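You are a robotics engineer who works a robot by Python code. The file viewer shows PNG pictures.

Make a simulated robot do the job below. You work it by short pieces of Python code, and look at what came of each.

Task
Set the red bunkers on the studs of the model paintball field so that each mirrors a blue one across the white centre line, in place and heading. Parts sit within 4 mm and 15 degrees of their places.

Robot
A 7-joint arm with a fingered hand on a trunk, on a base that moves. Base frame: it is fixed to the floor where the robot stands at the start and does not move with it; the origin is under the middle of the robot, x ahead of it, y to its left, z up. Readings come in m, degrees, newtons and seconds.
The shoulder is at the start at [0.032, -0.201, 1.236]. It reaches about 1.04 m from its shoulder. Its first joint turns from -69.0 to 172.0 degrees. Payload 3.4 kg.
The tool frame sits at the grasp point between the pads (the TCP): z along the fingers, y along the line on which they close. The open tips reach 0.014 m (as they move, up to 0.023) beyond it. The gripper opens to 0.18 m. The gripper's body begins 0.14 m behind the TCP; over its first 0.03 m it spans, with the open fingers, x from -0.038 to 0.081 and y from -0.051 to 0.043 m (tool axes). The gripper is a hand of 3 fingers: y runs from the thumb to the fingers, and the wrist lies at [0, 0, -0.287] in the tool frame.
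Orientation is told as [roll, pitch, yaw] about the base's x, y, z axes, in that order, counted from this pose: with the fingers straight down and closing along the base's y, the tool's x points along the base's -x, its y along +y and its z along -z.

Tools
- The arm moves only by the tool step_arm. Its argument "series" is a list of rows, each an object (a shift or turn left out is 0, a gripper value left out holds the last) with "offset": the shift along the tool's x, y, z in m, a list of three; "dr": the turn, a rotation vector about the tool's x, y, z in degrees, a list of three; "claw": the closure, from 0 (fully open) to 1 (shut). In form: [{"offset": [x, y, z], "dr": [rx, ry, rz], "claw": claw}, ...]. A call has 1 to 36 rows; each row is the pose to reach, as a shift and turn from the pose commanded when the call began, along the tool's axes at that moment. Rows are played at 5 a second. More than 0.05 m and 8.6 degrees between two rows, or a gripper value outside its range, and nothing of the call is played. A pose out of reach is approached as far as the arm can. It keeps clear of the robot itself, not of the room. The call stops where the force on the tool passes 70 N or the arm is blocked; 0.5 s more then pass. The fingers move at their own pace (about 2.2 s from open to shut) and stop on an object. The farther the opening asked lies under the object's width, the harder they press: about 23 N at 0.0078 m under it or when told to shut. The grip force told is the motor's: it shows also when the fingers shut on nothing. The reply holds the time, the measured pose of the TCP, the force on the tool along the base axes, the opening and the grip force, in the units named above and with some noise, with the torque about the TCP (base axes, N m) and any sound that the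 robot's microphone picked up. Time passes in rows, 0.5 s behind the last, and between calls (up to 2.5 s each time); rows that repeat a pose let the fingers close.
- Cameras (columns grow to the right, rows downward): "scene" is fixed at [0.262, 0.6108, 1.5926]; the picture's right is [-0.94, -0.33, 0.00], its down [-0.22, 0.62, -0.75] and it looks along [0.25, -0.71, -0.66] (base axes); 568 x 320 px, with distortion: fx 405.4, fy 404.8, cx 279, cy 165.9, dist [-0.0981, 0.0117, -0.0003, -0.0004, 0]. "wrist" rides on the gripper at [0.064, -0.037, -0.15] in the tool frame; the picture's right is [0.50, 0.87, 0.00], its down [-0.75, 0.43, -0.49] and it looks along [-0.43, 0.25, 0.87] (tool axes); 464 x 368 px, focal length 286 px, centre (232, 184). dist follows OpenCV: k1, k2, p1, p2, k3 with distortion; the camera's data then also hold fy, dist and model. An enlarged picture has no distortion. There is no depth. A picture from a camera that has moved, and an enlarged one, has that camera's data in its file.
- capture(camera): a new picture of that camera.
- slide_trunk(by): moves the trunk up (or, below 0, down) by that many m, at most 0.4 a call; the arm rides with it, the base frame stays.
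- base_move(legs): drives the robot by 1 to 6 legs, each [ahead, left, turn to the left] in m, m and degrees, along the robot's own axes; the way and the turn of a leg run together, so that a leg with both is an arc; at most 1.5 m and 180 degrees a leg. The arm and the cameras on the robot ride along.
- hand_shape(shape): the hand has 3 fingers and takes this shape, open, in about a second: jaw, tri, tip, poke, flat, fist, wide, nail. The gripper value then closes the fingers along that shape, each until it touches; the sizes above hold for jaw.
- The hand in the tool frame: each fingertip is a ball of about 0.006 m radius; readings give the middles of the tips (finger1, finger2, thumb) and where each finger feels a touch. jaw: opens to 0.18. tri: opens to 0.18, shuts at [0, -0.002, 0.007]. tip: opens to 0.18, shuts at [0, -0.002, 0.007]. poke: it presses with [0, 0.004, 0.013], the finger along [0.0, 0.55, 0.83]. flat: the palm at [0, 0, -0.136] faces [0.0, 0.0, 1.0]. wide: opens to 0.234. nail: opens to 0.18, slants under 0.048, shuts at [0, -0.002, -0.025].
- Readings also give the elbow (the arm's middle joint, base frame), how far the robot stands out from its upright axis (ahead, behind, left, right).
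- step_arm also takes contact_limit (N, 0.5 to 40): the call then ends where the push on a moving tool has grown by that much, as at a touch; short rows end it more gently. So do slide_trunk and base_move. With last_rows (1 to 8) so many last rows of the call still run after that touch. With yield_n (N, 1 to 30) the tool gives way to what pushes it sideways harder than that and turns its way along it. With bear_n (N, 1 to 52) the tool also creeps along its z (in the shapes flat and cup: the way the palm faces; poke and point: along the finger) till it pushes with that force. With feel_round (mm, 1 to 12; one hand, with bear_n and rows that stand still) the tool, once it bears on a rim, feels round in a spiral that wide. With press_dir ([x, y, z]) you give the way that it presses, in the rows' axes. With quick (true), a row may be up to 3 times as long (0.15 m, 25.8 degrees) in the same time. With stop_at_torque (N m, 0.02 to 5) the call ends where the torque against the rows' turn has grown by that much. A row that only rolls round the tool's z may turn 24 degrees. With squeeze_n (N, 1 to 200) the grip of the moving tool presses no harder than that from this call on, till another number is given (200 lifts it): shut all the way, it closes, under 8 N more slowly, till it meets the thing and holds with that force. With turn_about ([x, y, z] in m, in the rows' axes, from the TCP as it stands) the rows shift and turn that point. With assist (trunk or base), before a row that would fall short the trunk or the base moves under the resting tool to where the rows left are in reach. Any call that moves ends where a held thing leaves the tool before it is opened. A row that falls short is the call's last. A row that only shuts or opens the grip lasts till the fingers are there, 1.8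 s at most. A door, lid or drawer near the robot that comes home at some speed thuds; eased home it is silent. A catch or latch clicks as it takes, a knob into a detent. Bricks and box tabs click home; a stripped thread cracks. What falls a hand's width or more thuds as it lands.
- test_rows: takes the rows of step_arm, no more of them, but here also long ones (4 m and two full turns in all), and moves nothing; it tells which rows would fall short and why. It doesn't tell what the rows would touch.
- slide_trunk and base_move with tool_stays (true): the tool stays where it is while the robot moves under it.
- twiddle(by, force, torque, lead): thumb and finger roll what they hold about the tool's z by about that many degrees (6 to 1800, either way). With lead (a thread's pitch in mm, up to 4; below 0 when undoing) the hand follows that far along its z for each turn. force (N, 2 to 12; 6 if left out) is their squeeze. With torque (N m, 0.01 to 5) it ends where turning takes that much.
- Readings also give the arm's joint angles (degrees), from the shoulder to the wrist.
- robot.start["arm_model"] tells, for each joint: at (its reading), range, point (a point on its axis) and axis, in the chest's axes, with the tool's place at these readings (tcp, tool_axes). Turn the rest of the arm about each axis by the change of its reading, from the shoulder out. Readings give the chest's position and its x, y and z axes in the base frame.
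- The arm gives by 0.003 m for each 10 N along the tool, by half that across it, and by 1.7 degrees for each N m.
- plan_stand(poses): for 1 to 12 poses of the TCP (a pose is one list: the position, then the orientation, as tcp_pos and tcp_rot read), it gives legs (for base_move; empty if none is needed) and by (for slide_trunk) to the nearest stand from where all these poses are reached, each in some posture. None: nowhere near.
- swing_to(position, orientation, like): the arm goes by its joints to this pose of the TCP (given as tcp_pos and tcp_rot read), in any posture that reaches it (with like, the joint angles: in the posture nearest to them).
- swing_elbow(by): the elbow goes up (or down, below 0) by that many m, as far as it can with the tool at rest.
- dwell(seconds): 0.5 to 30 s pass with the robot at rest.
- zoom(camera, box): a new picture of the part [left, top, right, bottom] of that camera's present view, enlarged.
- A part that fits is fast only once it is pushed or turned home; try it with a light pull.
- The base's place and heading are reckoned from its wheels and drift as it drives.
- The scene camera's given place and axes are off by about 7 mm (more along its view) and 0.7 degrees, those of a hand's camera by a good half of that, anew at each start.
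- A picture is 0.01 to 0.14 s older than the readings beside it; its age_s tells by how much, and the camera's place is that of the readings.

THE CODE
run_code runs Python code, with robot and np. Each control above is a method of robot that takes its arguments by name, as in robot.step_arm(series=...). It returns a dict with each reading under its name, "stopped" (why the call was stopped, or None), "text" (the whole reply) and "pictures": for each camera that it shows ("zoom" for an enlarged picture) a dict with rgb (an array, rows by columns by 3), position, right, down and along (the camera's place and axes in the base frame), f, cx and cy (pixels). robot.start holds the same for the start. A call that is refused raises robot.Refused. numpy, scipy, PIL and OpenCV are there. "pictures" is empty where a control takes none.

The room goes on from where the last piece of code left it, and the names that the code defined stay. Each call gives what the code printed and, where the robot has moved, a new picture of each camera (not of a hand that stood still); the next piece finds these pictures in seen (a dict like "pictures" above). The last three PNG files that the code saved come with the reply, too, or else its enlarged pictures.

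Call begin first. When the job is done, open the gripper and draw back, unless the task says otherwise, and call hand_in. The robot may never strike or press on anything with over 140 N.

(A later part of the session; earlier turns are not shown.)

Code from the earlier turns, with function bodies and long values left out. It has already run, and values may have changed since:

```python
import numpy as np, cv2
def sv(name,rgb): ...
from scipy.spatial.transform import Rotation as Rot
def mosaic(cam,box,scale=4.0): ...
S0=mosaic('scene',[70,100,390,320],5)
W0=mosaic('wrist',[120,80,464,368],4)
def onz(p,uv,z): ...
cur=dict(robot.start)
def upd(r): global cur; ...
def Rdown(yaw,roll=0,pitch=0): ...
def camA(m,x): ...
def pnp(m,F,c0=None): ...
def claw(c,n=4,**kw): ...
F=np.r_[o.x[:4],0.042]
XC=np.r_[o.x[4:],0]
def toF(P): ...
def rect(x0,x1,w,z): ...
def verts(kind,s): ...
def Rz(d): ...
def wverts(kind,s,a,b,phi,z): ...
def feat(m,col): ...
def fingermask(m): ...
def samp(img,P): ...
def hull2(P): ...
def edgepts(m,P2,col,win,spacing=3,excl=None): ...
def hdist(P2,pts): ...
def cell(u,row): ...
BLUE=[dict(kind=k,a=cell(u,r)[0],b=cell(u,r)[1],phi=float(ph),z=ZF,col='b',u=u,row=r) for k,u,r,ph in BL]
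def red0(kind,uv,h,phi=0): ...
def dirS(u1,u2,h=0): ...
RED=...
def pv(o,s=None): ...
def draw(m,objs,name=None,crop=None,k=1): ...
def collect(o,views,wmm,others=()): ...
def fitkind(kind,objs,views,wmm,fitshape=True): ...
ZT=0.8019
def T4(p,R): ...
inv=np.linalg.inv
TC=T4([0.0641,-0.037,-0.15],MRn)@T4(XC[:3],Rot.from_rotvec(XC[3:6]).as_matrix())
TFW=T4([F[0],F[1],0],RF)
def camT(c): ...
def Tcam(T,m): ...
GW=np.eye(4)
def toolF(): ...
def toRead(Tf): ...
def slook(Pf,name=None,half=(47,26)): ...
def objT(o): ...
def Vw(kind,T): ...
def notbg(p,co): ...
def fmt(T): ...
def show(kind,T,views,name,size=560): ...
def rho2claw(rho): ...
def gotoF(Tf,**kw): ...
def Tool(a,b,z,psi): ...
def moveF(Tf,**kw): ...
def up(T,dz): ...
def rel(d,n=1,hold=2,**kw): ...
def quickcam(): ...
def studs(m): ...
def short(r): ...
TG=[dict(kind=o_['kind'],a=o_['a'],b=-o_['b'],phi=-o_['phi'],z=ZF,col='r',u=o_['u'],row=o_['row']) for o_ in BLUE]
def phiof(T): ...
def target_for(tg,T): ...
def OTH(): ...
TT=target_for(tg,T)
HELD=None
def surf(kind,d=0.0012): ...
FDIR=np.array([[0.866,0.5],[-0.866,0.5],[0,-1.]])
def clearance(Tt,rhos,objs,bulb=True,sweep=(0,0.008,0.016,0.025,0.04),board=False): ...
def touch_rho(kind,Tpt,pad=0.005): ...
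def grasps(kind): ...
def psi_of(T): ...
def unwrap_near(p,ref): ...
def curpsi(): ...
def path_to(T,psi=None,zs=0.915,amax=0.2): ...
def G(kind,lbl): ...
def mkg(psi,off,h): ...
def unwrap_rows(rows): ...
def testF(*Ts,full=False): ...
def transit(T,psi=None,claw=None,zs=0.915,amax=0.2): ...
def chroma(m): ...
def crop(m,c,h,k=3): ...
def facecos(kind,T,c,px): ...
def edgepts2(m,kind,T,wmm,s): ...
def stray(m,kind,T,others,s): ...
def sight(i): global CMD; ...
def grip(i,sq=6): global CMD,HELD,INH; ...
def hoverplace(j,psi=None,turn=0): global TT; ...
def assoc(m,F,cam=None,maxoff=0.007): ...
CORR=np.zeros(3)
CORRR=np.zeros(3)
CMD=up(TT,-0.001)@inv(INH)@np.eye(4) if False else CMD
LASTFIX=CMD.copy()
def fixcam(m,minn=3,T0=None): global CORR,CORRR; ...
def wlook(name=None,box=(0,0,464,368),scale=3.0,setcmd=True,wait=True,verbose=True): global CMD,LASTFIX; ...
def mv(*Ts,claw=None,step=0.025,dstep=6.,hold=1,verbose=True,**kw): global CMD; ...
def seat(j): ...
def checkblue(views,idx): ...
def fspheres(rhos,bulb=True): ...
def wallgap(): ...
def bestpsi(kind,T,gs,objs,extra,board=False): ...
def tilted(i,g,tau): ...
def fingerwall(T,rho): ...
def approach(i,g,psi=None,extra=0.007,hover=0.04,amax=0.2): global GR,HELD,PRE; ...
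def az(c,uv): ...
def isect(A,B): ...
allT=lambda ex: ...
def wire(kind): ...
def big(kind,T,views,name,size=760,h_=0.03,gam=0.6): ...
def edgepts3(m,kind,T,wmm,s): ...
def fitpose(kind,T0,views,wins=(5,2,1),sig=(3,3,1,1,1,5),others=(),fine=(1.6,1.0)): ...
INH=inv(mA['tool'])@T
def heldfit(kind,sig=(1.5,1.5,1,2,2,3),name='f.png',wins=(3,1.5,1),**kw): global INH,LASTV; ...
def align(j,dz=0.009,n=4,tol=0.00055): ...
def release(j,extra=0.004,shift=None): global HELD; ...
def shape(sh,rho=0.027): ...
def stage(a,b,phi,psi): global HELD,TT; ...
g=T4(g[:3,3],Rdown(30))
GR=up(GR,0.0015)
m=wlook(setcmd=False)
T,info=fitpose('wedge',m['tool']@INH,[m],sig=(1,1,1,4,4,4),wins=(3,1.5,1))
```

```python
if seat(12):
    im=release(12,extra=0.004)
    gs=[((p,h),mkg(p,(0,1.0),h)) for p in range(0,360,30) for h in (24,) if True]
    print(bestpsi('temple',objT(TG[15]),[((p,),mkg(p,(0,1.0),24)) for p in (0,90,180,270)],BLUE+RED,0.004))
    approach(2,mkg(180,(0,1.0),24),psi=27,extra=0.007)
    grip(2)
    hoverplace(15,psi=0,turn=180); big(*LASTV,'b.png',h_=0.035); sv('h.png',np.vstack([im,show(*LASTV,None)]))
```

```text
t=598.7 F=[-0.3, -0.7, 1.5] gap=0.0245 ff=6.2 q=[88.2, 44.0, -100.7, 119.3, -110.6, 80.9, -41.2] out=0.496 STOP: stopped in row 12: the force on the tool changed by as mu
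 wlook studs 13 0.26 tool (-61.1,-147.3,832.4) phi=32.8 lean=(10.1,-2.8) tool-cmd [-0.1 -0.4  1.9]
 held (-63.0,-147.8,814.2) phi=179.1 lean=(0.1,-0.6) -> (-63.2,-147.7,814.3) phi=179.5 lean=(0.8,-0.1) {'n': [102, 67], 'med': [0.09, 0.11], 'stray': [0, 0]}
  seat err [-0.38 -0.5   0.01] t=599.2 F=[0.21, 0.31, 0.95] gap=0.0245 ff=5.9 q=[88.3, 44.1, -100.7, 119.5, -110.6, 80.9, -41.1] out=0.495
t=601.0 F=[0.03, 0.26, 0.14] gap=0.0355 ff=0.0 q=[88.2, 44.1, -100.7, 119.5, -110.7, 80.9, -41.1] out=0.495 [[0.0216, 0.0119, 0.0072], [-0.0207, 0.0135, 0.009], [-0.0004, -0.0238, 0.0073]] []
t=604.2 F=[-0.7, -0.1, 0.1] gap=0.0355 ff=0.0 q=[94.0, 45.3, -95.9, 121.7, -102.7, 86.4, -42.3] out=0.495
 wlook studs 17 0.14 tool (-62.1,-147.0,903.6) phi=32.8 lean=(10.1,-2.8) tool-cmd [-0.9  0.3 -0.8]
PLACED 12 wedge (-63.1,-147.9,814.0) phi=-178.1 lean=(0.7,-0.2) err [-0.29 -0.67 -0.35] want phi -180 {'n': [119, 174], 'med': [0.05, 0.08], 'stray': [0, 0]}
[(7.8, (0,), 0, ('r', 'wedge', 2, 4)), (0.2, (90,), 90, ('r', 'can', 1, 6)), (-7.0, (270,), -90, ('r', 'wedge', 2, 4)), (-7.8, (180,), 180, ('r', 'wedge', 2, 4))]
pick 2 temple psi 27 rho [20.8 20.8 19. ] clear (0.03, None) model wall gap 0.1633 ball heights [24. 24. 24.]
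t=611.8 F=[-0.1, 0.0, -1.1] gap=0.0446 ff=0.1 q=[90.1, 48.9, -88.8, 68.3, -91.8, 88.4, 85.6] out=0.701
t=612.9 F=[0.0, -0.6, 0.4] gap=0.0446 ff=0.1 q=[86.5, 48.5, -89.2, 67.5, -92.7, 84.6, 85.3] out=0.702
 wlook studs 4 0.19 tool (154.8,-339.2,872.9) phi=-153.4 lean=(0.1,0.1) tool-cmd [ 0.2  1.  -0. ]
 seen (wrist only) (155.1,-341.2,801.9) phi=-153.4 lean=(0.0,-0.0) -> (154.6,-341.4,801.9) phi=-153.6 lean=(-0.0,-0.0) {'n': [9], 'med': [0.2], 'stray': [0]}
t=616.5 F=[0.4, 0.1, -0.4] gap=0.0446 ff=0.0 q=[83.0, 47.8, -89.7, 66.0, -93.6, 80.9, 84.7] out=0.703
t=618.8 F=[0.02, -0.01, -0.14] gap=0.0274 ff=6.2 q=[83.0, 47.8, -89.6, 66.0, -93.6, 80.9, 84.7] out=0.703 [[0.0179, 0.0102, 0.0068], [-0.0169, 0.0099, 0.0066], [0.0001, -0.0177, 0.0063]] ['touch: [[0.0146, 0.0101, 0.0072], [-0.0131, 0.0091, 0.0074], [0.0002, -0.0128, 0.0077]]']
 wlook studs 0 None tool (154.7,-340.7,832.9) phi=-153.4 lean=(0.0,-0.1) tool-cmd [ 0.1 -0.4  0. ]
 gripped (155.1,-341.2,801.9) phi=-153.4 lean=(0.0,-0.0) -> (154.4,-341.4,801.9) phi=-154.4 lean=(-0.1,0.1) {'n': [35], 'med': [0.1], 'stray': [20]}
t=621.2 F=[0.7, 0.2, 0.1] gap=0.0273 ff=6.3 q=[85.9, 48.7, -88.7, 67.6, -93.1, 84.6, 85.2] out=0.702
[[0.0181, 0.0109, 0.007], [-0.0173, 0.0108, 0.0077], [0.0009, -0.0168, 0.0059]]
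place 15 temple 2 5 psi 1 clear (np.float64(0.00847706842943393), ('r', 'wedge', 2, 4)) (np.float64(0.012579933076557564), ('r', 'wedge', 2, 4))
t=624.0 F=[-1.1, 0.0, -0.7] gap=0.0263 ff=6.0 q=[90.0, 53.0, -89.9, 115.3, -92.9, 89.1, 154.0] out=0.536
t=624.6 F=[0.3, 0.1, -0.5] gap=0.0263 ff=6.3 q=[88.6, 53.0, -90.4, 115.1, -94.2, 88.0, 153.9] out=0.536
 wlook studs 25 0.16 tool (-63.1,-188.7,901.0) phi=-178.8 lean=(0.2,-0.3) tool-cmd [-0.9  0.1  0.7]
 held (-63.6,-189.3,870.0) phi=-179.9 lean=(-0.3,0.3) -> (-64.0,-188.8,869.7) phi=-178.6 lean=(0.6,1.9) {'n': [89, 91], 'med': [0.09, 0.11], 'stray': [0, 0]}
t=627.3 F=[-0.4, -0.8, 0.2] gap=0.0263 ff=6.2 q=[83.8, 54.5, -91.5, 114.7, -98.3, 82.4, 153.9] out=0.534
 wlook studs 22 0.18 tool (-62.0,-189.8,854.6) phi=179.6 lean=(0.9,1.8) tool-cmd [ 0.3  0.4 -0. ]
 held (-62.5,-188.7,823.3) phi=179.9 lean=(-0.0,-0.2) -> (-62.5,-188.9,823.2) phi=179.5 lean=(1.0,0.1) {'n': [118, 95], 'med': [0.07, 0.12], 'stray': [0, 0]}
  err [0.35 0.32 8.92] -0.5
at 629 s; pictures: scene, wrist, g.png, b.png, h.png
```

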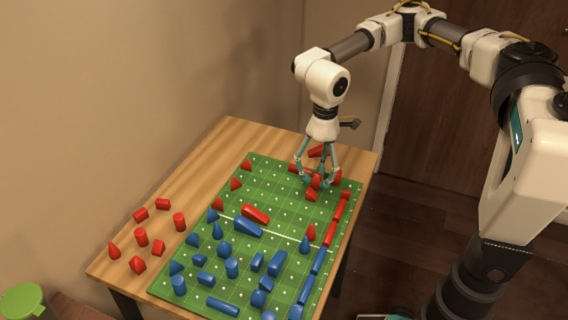

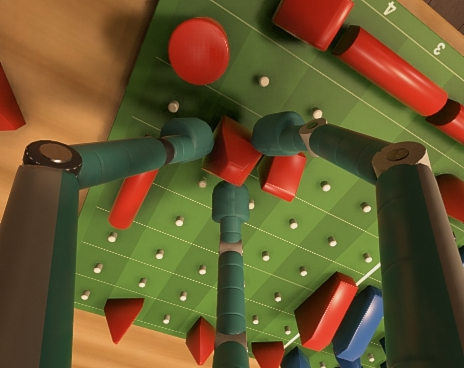

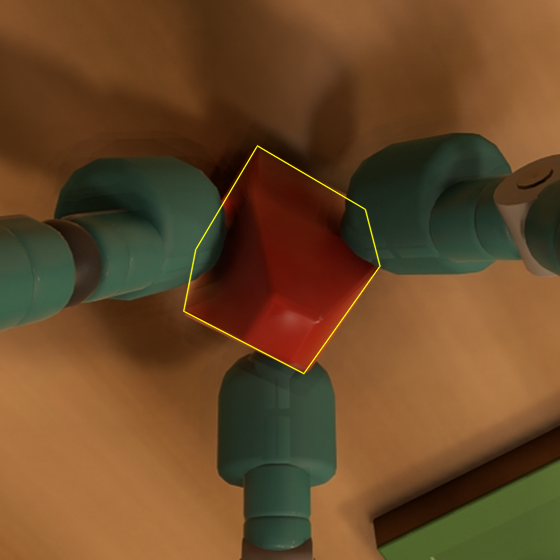

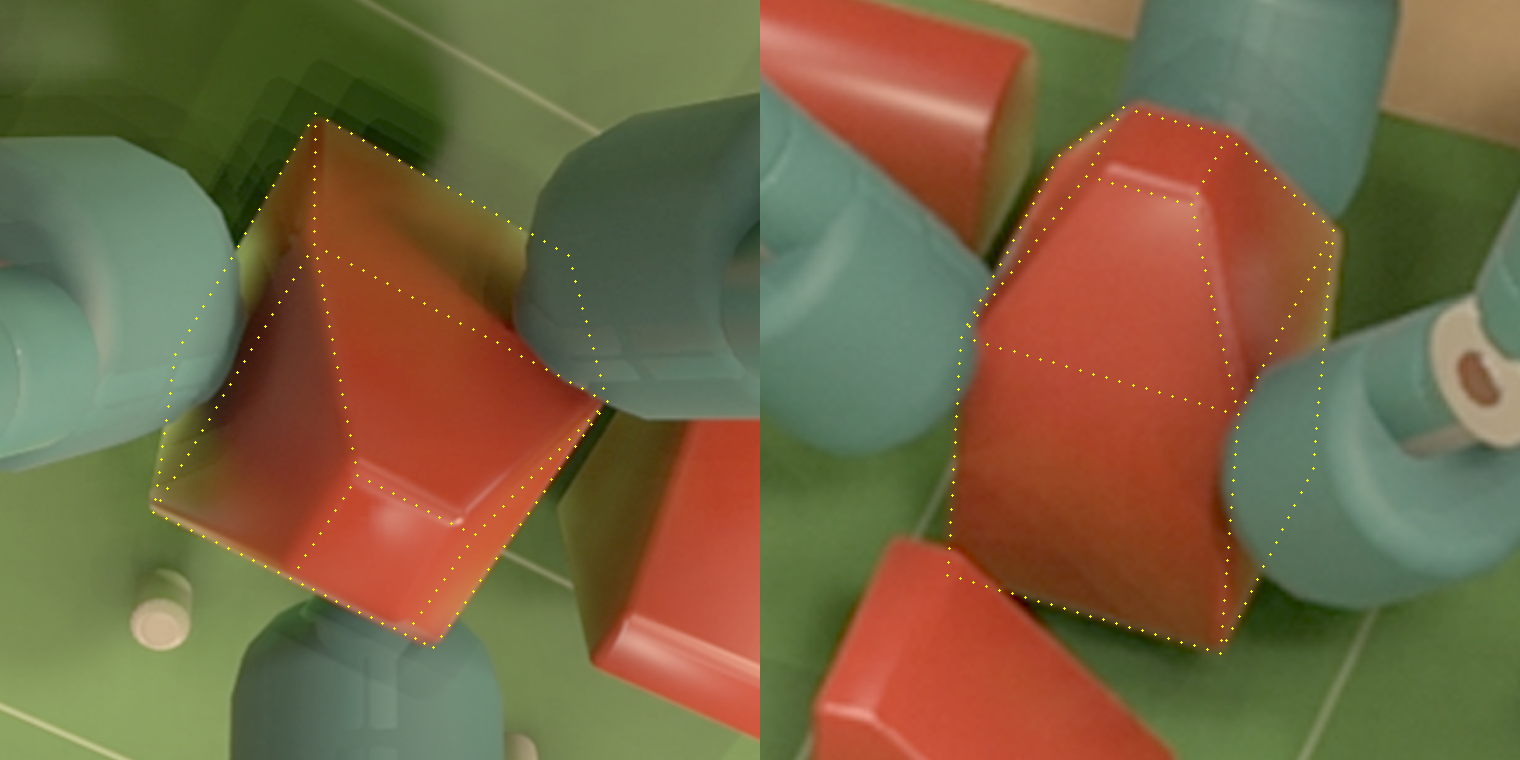

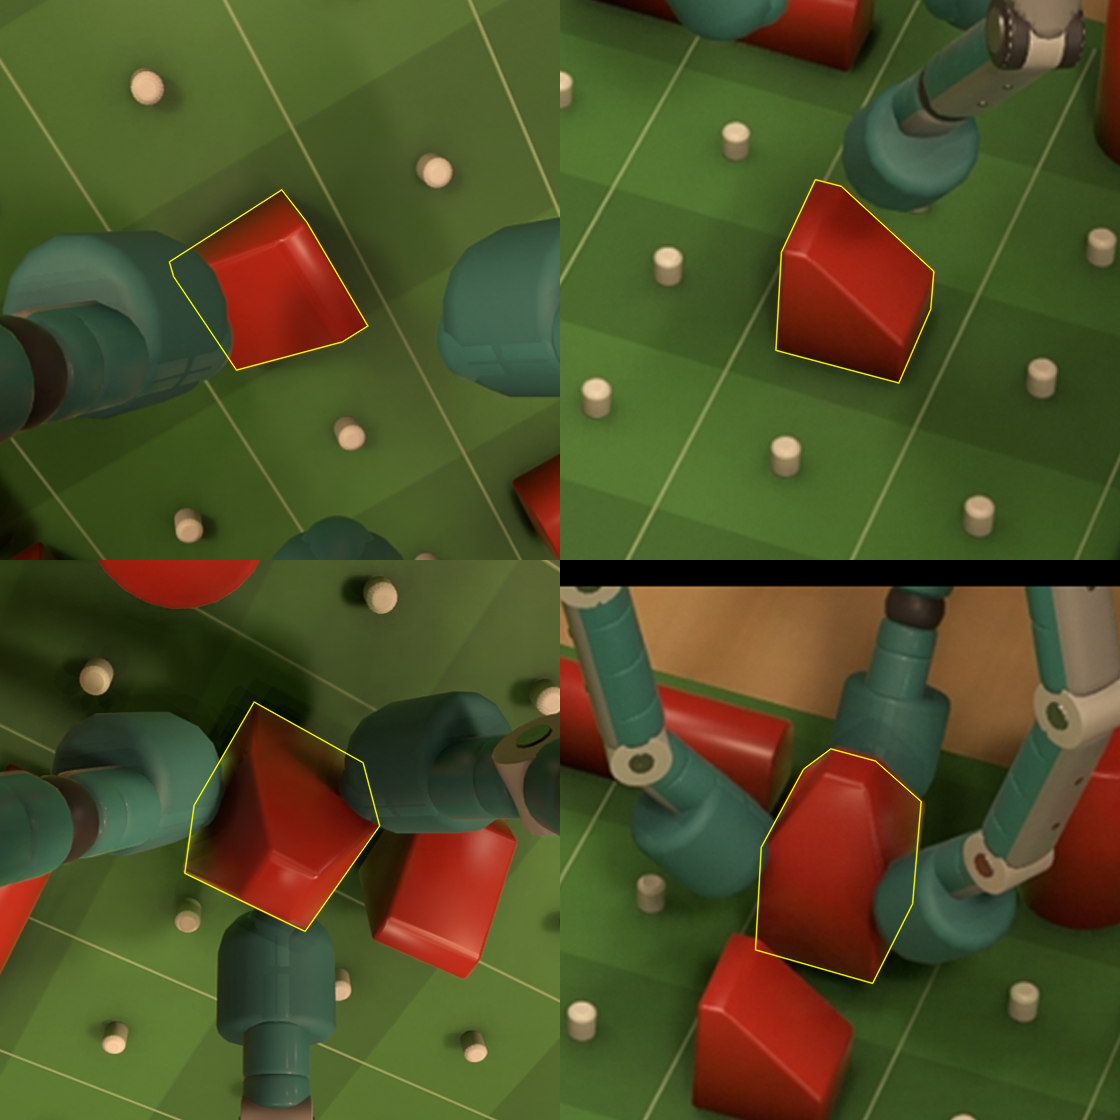

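```python
if seat(15):
    release(15,extra=0.004)
    print(robot.plan_stand(poses=[list((TFW@Tool(0.309,0.207,0.83,0))[:3,3])+[0,-12,0], list((TFW@Tool(-0.02,-0.345,0.82,0))[:3,3])+[0,0,30]])['text'])
    transit(Tool(-0.2,0.15,0.98,110),110,claw=0.3); m=wlook('w.png',scale=2.5); MFL=m; print(cur['text'])
```

```text
t=631.2 F=[0.4, 0.4, 2.2] gap=0.0263 ff=5.8 q=[82.6, 54.3, -92.0, 114.2, -99.6, 81.3, 153.8] out=0.534
 wlook studs 20 0.16 tool (-62.1,-190.1,844.5) phi=179.6 lean=(0.9,1.8) tool-cmd [-0.1 -0.3  0.8]
 held (-62.5,-189.2,813.1) phi=179.4 lean=(0.9,0.1) -> (-62.7,-189.8,814.2) phi=179.2 lean=(1.1,1.2) {'n': [107, 70], 'med': [0.05, 0.18], 'stray': [0, 0]}
  seat err [ 0.17 -0.62 -0.11] t=631.7 F=[0.19, 0.31, 2.02] gap=0.0263 ff=6.0 q=[82.6, 54.3, -92.0, 114.3, -99.6, 81.3, 153.8] out=0.533
t=633.5 F=[-0.08, 0.0, 0.71] gap=0.0381 ff=0.0 q=[82.5, 54.3, -92.0, 114.3, -99.7, 81.3, 153.8] out=0.534 [[0.0227, 0.0129, 0.007], [-0.0223, 0.0131, 0.0079], [0.0002, -0.0261, 0.0068]] []
t=636.3 F=[-0.3, 0.0, 0.2] gap=0.0381 ff=0.0 q=[88.2, 55.0, -88.4, 115.8, -93.2, 87.4, 154.0] out=0.532
 wlook studs 29 0.24 tool (-61.4,-190.5,915.5) phi=179.6 lean=(0.9,1.8) tool-cmd [ 0.7 -0.4 -1. ]
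PLACED 15 temple (-62.9,-189.8,814.5) phi=179.6 lean=(1.0,1.0) err [-0.03 -0.56  0.18] want phi 180 {'n': [171, 150], 'med': [0.07, 0.12], 'stray': [0, 0]}
legs: [[0.15, 0.15, 0.0], [0.0, 0.0, 15.0]]
by: 0.0
t=641.3 F=[-0.1, 0.0, -0.2] gap=0.1266 ff=0.2 q=[95.2, -2.0, -86.0, 100.6, -86.5, 93.6, 85.6] out=0.484
 wlook studs 4 0.09 tool (-202.6,149.8,980.6) phi=-70.2 lean=(-0.2,-0.1) tool-cmd [-2.6 -0.2  0.6]
time: 641.8
tcp_pos: [0.3061, 0.1791, 0.9804]
tcp_rot: [0.5, 0.1, 107.1]
force: [0.5, -0.8, -0.3]
mean force: [0.15, 0.06, -0.22]
moment: [0.0, 0.0, 0.01]
finger_gap: 0.1266
finger_force: 0.0
shape: tri
fingertips: [[0.0595, 0.0347, 0.0077], [-0.0597, 0.0352, 0.0066], [-0.0001, -0.0685, 0.007]]
joint angles: [95.2, -1.9, -85.9, 100.6, -86.5, 93.6, 85.7]
elbow: [0.4151, -0.1568, 1.2461]
trunk travel left (down, up): [-0.334, 0.208]
robot x, y, heading: [0.0026, -0.0005, 0.2]
stands out: [0.484, 0.255, 0.246, 0.263]
chest position: [0.0177, -0.0021, 1.2271]
chest axes: [[0.9988, 0.0001, -0.0491], [0.0, 1.0, 0.0011], [0.0491, -0.0011, 0.9988]]
at 642 s; pictures: scene, wrist, p.png, r.png, w.png
```

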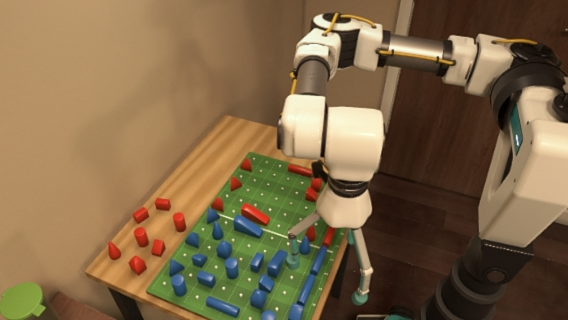

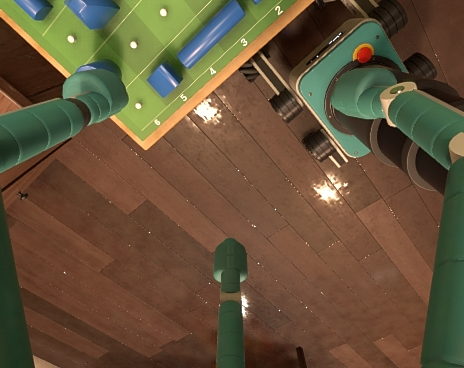

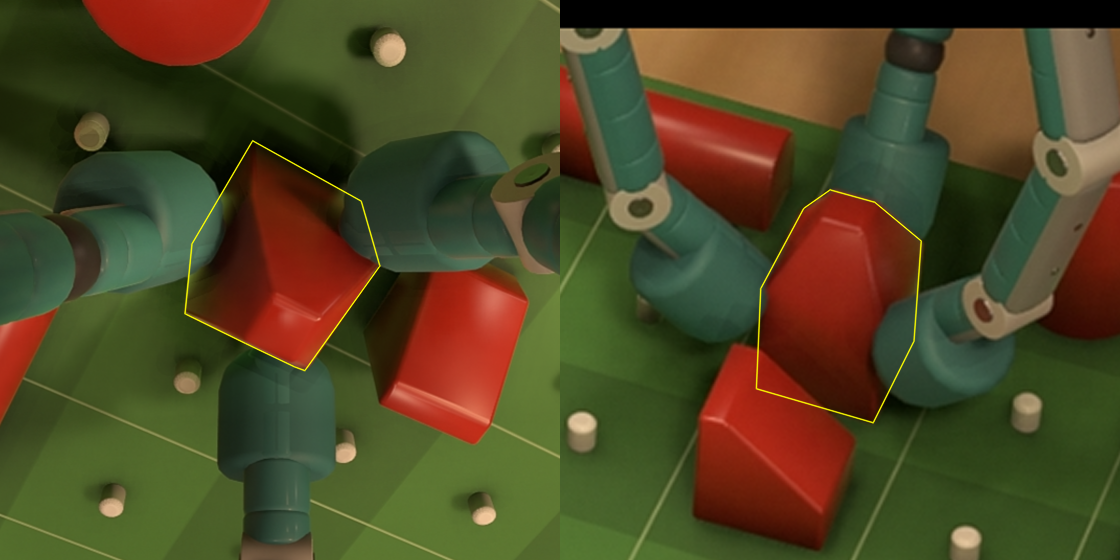

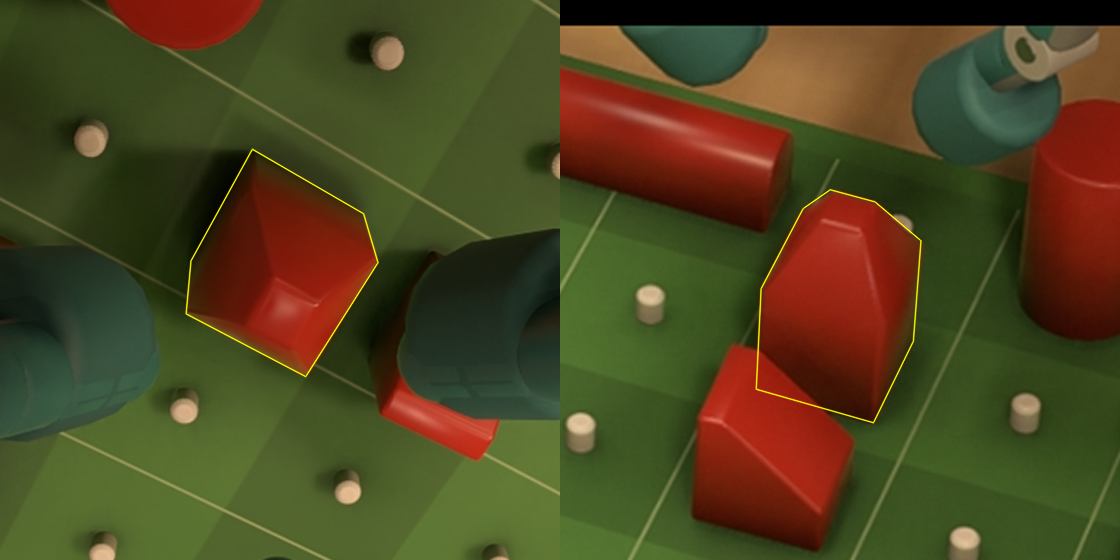

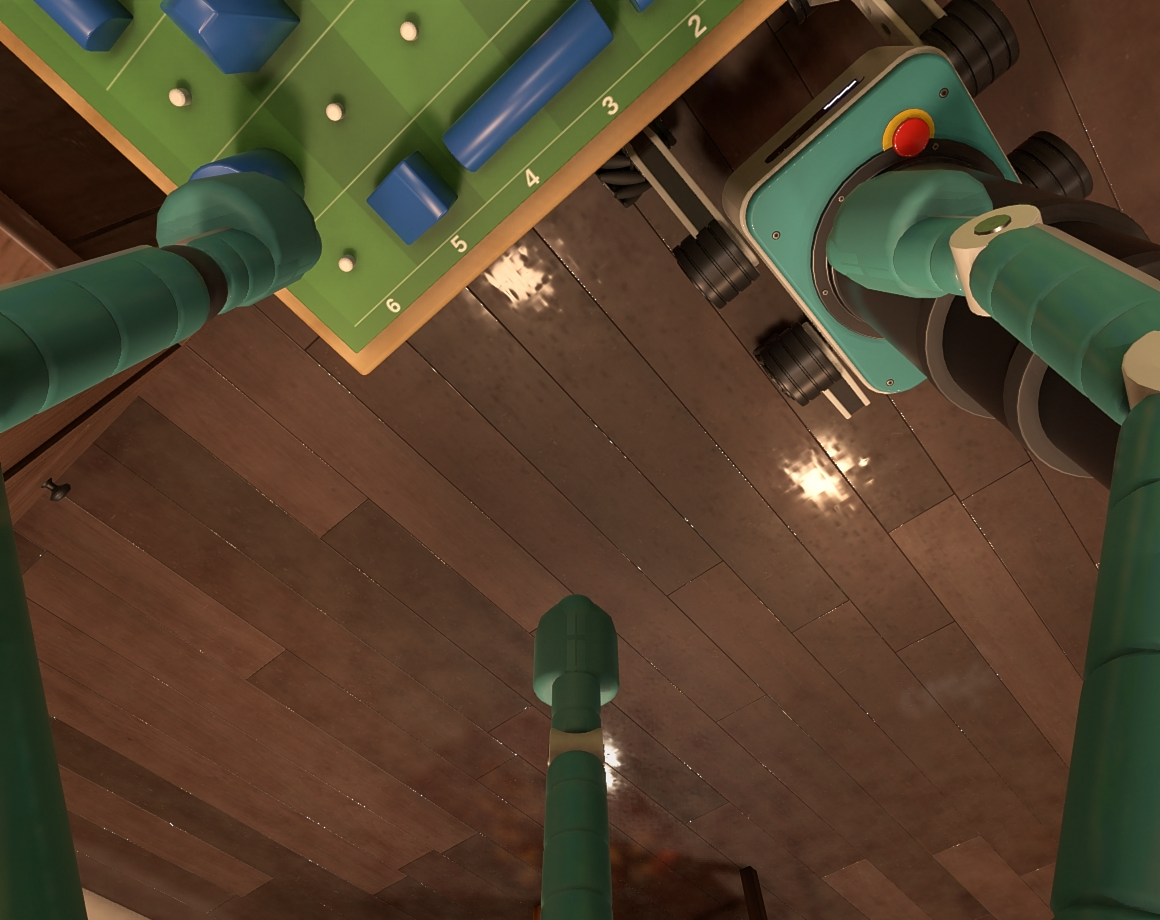

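```python
print('right outrigger tip',onz(W0['cam'],(990,75),0.05),onz(W0['cam'],(1030,38),0.05),onz(W0['cam'],(1050,150),0.03),onz(W0['cam'],(1140,170),0.08))
print('left outrigger',onz(MFL['cam'],(630,150),0.08),onz(MFL['cam'],(600,175),0.03),onz(MFL['cam'],(680,265),0.1),onz(MFL['cam'],(850,415),0.08))
print('near right leg foot',onz(S0['cam'],(1311,993),0),onz(S0['cam'],(1349,1002),0), 'field',toF(onz(S0['cam'],(1311,993),0)),toF(onz(S0['cam'],(1349,1002),0)))
print('far right leg foot',toF(onz(W0['cam'],(290,282),0)))
print('table corner left near',toF(onz(MFL['cam'],(366,375),ZT)),' right near',toF([0.292,-0.3926,0.8]))
print('cabinet foot',onz(MFL['cam'],(140,397),0),onz(MFL['cam'],(0,520),0),'other',onz(MFL['cam'],(745,868),0))
transit(Tool(-0.32,0.18,0.90,-10),-10,zs=0.98) if False else None
print(robot.plan_stand(poses=[list((TFW@Tool(0.309,0.207,0.83,0))[:3,3])+[0,-14,0]])['text'])
```

```text
right outrigger tip [0.223  0.0944 0.05  ] [0.1774 0.1032 0.05  ] [0.2483 0.2124 0.03  ] [0.2189 0.2739 0.08  ]
left outrigger [0.2169 0.1548 0.08  ] [0.2145 0.2093 0.03  ] [0.0551 0.202  0.1   ] [-0.3339  0.154   0.08  ]
near right leg foot [ 0.3532 -0.3443  0.    ] [ 0.3202 -0.3472  0.    ] field [-0.1305 -0.3734  0.    ] [-0.1634 -0.3779  0.    ]
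far right leg foot [ 0.3005 -0.4061  0.    ]
table corner left near [-0.1891  0.2718  0.8019]  right near [-0.1893 -0.4246  0.8   ]
cabinet foot [0.4849 1.029  0.    ] [0.531  1.4493 0.    ] other [-1.3732  1.1118  0.    ]
legs: [[0.15, 0.15, 0.0], [0.0, 0.0, 15.0]]
by: 0.0
at 642 s; pictures: scene, wrist
```

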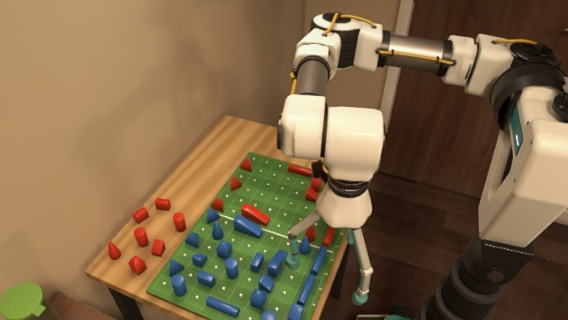

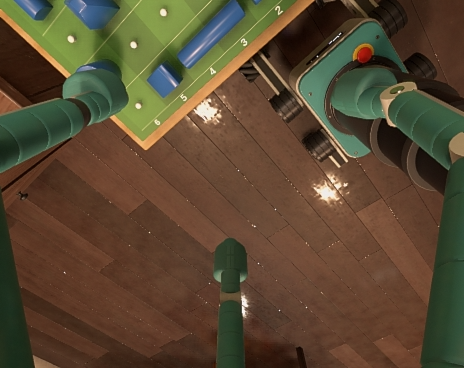

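```python
transit(Tool(-0.05,-0.30,0.98,60),60,zs=0.98,claw=rho2claw(0.03)); m=wlook()
r=upd(robot.base_move(legs=[[0.035,0.27,0]],contact_limit=10)); print(r['text'])
def rebase():
    global GW,CMD,LASTFIX,CORR,CORRR
    upd(robot.dwell(seconds=1.0))
    m=mosaic('wrist',[0,0,464,368],3.0); Tr=GW@camT(camA(m,XC)); Tp=T4(Tr[:3,3]+CORR,Rot.from_rotvec(CORRR).as_matrix()@Tr[:3,:3])
    m['st']=assoc(m,F,Tcam(Tp,m),maxoff=0.016); c,e=pnp(m,F,Tcam(Tp,m))
    D=camT(c)@inv(Tp); print('studs',len(m['st']),'rms',e,'camera shift mm',np.round((camT(c)-Tp)[:3,3]*1000,1),'rot',Rot.from_matrix(D[:3,:3]).as_rotvec(degrees=True))
    Ry=Rz(Rot.from_matrix(D[:3,:3]).as_rotvec(degrees=True)[2]); t=c['position']-Ry@Tp[:3,3]; t[2]=0
    GW=T4(t,Ry)@GW; CMD=inv(TFW)@camT(c)@inv(TC); LASTFIX=CMD.copy()
    m=wlook(); draw(m,BLUE+RED,'w.png')
rebase()
```

```text
t=645.6 F=[-0.4, 0.2, 0.8] gap=0.0473 ff=0.0 q=[90.4, 67.1, -81.9, 111.7, -88.5, 96.2, 77.4] out=0.539
 wlook studs 30 0.21 tool (-47.1,-299.5,979.9) phi=-120.0 lean=(0.0,0.2) tool-cmd [ 2.9  0.5 -0.1]
time: 652.1
tcp_pos: [0.4739, -0.0127, 0.9796]
tcp_rot: [0.1, 0.1, 57.3]
force: [0.8, 0.3, 0.9]
moment: [0.02, 0.0, 0.01]
finger_gap: 0.0473
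finger_force: 0.0
shape: tri
fingertips: [[0.0258, 0.0149, 0.0069], [-0.0255, 0.0154, 0.007], [0.0002, -0.0299, 0.0064]]
joint angles: [90.3, 67.1, -82.0, 111.7, -88.5, 96.2, 77.4]
elbow: [0.2465, -0.279, 1.2326]
trunk travel left (down, up): [-0.341, 0.201]
robot x, y, heading: [0.0314, 0.2609, -0.0]
stands out: [0.539, 0.263, 0.258, 0.624]
chest position: [0.0491, 0.2576, 1.2343]
chest axes: [[0.999, 0.0006, -0.0443], [-0.0004, 1.0, 0.0049], [0.0443, -0.0048, 0.999]]
studs 29 rms 0.1780439896786682 camera shift mm [ 1.3  4.5 -0.1] rot [ 0.0939 -0.1182  0.2023]
 wlook studs 29 0.2 tool (-25.0,-29.2,979.4) phi=-119.8 lean=(0.0,0.3) tool-cmd [-0.1 -0.1 -0. ]
at 654 s; pictures: scene, wrist, w.png
```

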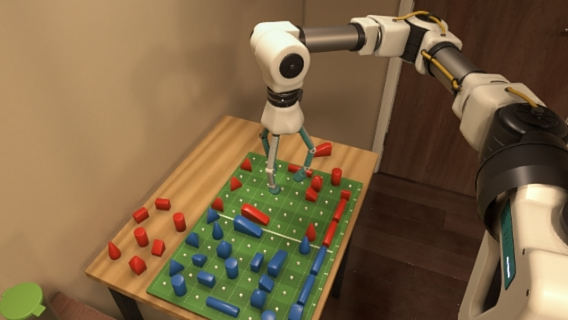

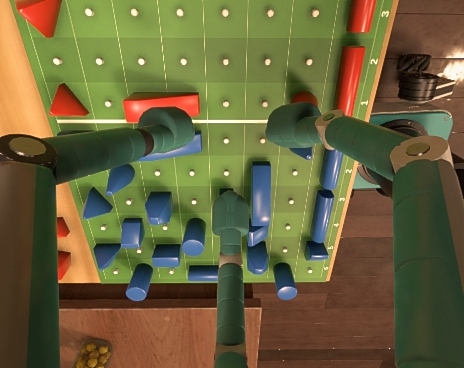

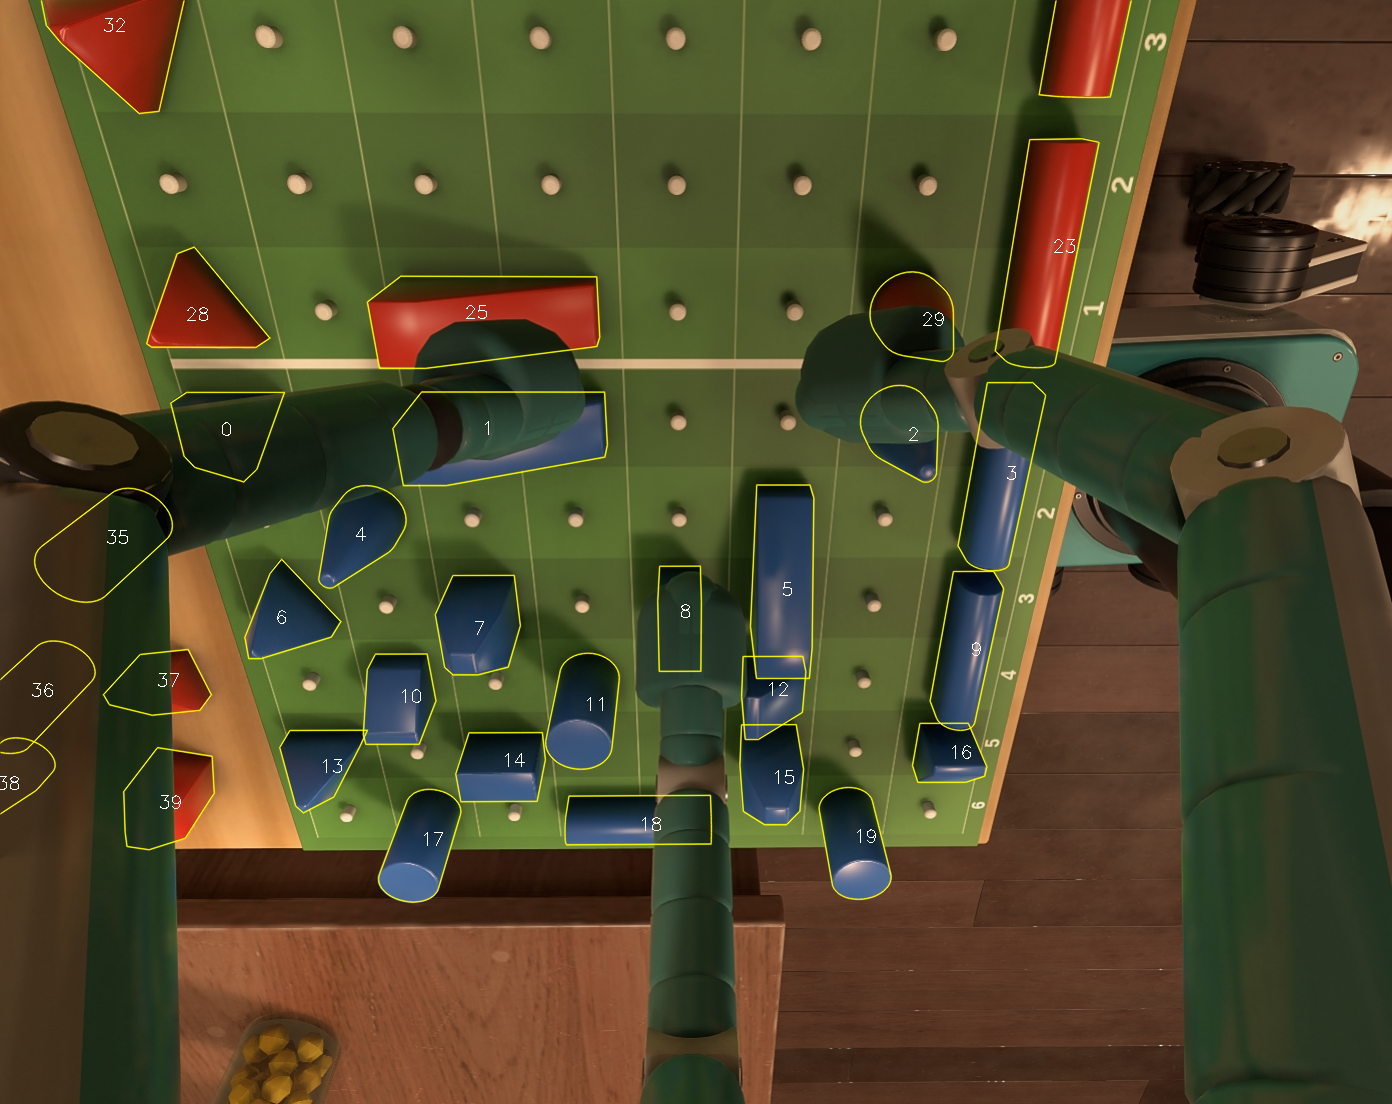

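```python
R_=lambda ex:BLUE+[q for k,q in enumerate(RED) if k not in ex]
gb=[((p,h),mkg(p,(0,5.0),h)) for p in (0,180) for h in (18,)]+[((p,h),mkg(p,(0,-4.5),h)) for p in (90,270) for h in (18,)]
print('pick brick13',bestpsi('brick',objT(RED[13]),gb,R_([13]),0.007,True))
print('place T8',bestpsi('brick',objT(TG[8]),gb,R_([13]),0.004))
print('pick brick14',bestpsi('brick',objT(RED[14]),gb,R_([13,14,16]),0.007,True))
print('place T14',bestpsi('brick',objT(TG[14]),gb,R_([14])+[TG[k] for k in (8,10,17)],0.004))
gc=[(p,mkg(p,(0,0),30)) for p in range(0,120,10)]
print('pick can16',bestpsi('can',objT(RED[16]),gc,R_([13,16]),0.007,True)[:4])
print('pick can15',bestpsi('can',objT(RED[15]),gc,R_([13,15]),0.007,True)[:4])
for tau in (0,-6,-10):
  for h in (10,12):
    g=tilted(17,mkg(270,(0,-2.0),h),tau)
    print('pick wedge17',tau,h,bestpsi('wedge',objT(RED[17]),[(0,g)],R_([13,16,17]),0.005,True),np.round((np.c_[FDIR*0.02,[0.007]*3,[1]*3]@g.T)[:,2]*1000,1),bestpsi('wedge',objT(TG[10]),[(0,g)],R_([17])+[TG[17]],0.004))
```

```text
pick brick13 [(16.4, (270, 18), 104, ('r', 'brick', None, None)), (15.8, (0, 18), -166, ('r', 'brick', None, None)), (3.4, (90, 18), -76, ('r', 'brick', None, None)), (-1.8, (180, 18), 14, ('r', 'brick', None, None))]
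place T8 [(19.8, (0, 18), -90, ('r', 'wedge', 2, 4)), (17.7, (90, 18), 0, ('r', 'wedge', 2, 4)), (7.6, (270, 18), 180, ('r', 'wedge', 2, 4)), (-3.4, (180, 18), 90, ('r', 'wedge', 2, 4))]
pick brick14 [(30.0, (0, 18), -109, None), (30.0, (180, 18), 71, None), (30.0, (90, 18), -19, None), (30.0, (270, 18), 161, None)]
place T14 [(9.3, (90, 18), 90, ('r', 'snake', None, None)), (7.2, (270, 18), -90, ('r', 'can', 6, 6)), (-1.8, (180, 18), 180, ('r', 'can', 6, 6)), (-4.0, (0, 18), 0, ('r', 'wedge', 6, 4))]
pick can16 [(15.5, 100, 100, ('r', 'wedge', None, None)), (15.0, 90, 90, ('r', 'temple', None, None)), (14.4, 80, 80, ('r', 'wedge', None, None)), (10.8, 110, 110, ('r', 'wedge', None, None))]
pick can15 [(13.3, 90, 90, 'board'), (11.1, 80, 80, 'board'), (11.1, 100, 100, 'board'), (9.9, 70, 70, 'board')]
pick wedge17 0 10 [(-1.2, 0, 7, 'board')] [10. 10. 10.] [(6.4, 0, 0, ('r', 'dorito', 7, 3))]
pick wedge17 0 12 [(-0.4, 0, 7, 'board')] [12. 12. 12.] [(6.7, 0, 0, ('r', 'dorito', 7, 3))]
pick wedge17 -6 10 [(0.3, 0, 7, 'board')] [11.9  8.3  9.7] [(5.8, 0, 0, ('r', 'dorito', 7, 3))]
pick wedge17 -6 12 [(1.0, 0, 7, 'board')] [13.9 10.3 11.7] [(6.3, 0, 0, ('r', 'dorito', 7, 3))]
pick wedge17 -10 10 [(1.2, 0, 7, 'board')] [13.2  7.2  9.6] [(5.5, 0, 0, ('r', 'dorito', 7, 3))]
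pick wedge17 -10 12 [(2.2, 0, 7, 'board')] [15.2  9.2 11.6] [(5.8, 0, 0, ('r', 'dorito', 7, 3))]
at 654 s; pictures: none, as the robot has not moved
```

```python
def perm(g,k): return T4(g[:3,3],Rdown(psi_of(g)[0]+120*k))
g=tilted(13,perm(mkg(270,(0,-6.0),18),-1),10)
approach(13,g,psi=-16,extra=0.007); print(wallgap())
grip(13)
m=wlook(setcmd=False); T,info=fitpose('brick',m['tool']@INH,[m],sig=(1,1,1,4,4,4),wins=(3,1.5,1)); print(fmt(m['tool']@INH),fmt(T),info)
if np.linalg.norm((T-m['tool']@INH)[:3,3])<0.002:
    hoverplace(8,psi=240,turn=180); big(*LASTV,'b.png')
else: show('brick',T,[m],'h.png')
```

```text
pick 13 brick psi -16 rho [15.8 16.6 15.6] clear (np.float64(0.016394571779947152), ('r', 'brick', None, None)) model wall gap 0.0223 ball heights [15.2 22.  16.9]
t=657.0 F=[-0.1, -0.1, 0.5] gap=0.0345 ff=0.1 q=[85.9, 36.8, -81.6, 62.5, -101.6, 82.8, 134.5] out=0.778
 wall gap 45 mm short of it 0.059
t=659.7 F=[1.0, 0.2, 1.0] gap=0.0345 ff=0.0 q=[86.5, 29.9, -81.0, 47.9, -101.6, 81.6, 126.8] out=0.823
 wall gap 0.014
t=660.9 F=[0.2, -0.9, -0.8] gap=0.0345 ff=0.1 q=[82.9, 29.2, -81.5, 46.2, -102.4, 77.6, 126.2] out=0.823
 wlook studs 0 None tool (295.1,30.4,866.6) phi=163.7 lean=(10.0,-0.0) tool-cmd [-0.1 -0.2 -0.2]
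 seen (wrist only) (290.6,29.2,801.9) phi=-166.0 lean=(0.0,-0.0) -> (289.8,29.6,802.1) phi=-166.1 lean=(0.0,0.0) {'n': [134], 'med': [0.11], 'stray': [0]}
0.014
t=665.0 F=[-0.2, 1.2, 0.7] gap=0.0345 ff=0.0 q=[80.0, 28.3, -81.7, 44.4, -102.9, 74.3, 125.5] out=0.821
t=667.5 F=[0.16, 0.11, 0.18] gap=0.0194 ff=6.2 q=[79.9, 28.3, -81.7, 44.4, -102.9, 74.3, 125.6] out=0.817 [[0.0134, 0.0079, 0.0067], [-0.0115, 0.0069, 0.0078], [0.0001, -0.0136, 0.0072]] ['touch: [[0.0118, 0.0047, 0.0074], [-0.0082, 0.0041, 0.0059], [0.0014, -0.0102, 0.0059]]']
 wlook studs 0 None tool (294.8,30.6,826.7) phi=163.8 lean=(10.0,-0.0) tool-cmd [-0.5 -0.  -0.1]
 gripped (290.6,29.2,801.9) phi=-166.0 lean=(0.0,-0.0) -> (286.9,29.2,801.8) phi=-166.1 lean=(-0.2,0.3) {'n': [106], 'med': [0.15], 'stray': [2]}
t=669.5 F=[0.7, 0.1, 0.5] gap=0.0194 ff=5.4 q=[82.7, 29.4, -81.4, 46.8, -102.5, 77.5, 126.6] out=0.816
[[0.0134, 0.0079, 0.0067], [-0.0115, 0.0069, 0.0078], [0.0001, -0.0136, 0.0072]]
 wlook studs 0 None tool (294.9,30.6,864.8) phi=163.7 lean=(10.0,-0.0) tool-cmd [-0.3 -0.  -0. ]
(287.1,29.1,839.9) phi=-166.1 lean=(-0.2,0.4) (287.0,28.8,840.3) phi=-166.6 lean=(-0.7,0.7) {'n': [115], 'med': [0.18], 'stray': [0]}
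place 8 brick 3 3 psi -120 clear (np.float64(0.017201574896699), ('r', 'wedge', 2, 4)) (np.float64(0.02208633994531758), ('r', 'wedge', 2, 4))
t=681.1 F=[0.2, 0.3, -0.2] gap=0.0195 ff=5.8 q=[91.0, 70.1, -92.7, 108.3, -97.7, 94.7, -108.9] out=0.541
t=682.3 F=[0.0, 0.4, -0.3] gap=0.0202 ff=6.0 q=[88.9, 69.8, -93.4, 107.9, -99.1, 92.3, -108.6] out=0.541
 wlook studs 18 0.28 tool (-22.4,-113.8,895.1) phi=59.8 lean=(-2.5,-9.6) tool-cmd [-0.9 -0.6  0.9]
 held (-22.0,-105.8,870.2) phi=89.9 lean=(0.5,0.0) -> (-22.8,-105.6,871.2) phi=89.3 lean=(0.7,1.9) {'n': [142, 91], 'med': [0.22, 0.09], 'stray': [0, 0]}
t=685.1 F=[-0.7, 0.0, -0.2] gap=0.0182 ff=4.3 q=[84.4, 70.1, -94.6, 106.5, -101.5, 85.8, -110.2] out=0.541
 wlook studs 15 0.21 tool (-20.7,-115.2,847.3) phi=60.7 lean=(-1.8,-8.1) tool-cmd [-0.1 -1.   0.4]
 held (-21.0,-106.3,823.6) phi=90.2 lean=(0.1,0.3) -> (-20.8,-106.4,823.5) phi=90.7 lean=(0.0,1.4) {'n': [143, 94], 'med': [0.18, 0.1], 'stray': [0, 0]}
  err [ 0.   -1.23  9.23] 0.7
 wlook studs 15 0.26 tool (-19.8,-114.4,846.8) phi=60.2 lean=(-1.8,-6.8) tool-cmd [ 1.   0.3 -0.1]
 held (-19.8,-105.1,823.2) phi=90.1 lean=(-0.0,0.1) -> (-19.6,-105.3,823.1) phi=90.2 lean=(-0.3,1.4) {'n': [142, 95], 'med': [0.17, 0.1], 'stray': [0, 0]}
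  err [ 1.21 -0.07  8.81] 0.2
 wlook studs 14 0.21 tool (-21.2,-114.6,847.2) phi=59.8 lean=(-2.0,-5.1) tool-cmd [-0.5  0.3  0.5]
 held (-21.0,-104.7,823.8) phi=89.7 lean=(-0.1,-0.3) -> (-21.1,-104.8,823.8) phi=89.6 lean=(-0.1,0.3) {'n': [142, 93], 'med': [0.16, 0.07], 'stray': [0, 0]}
  err [-0.21  0.37  9.53] -0.4
at 689 s; pictures: scene, wrist, g.png, h.png, b.png
```

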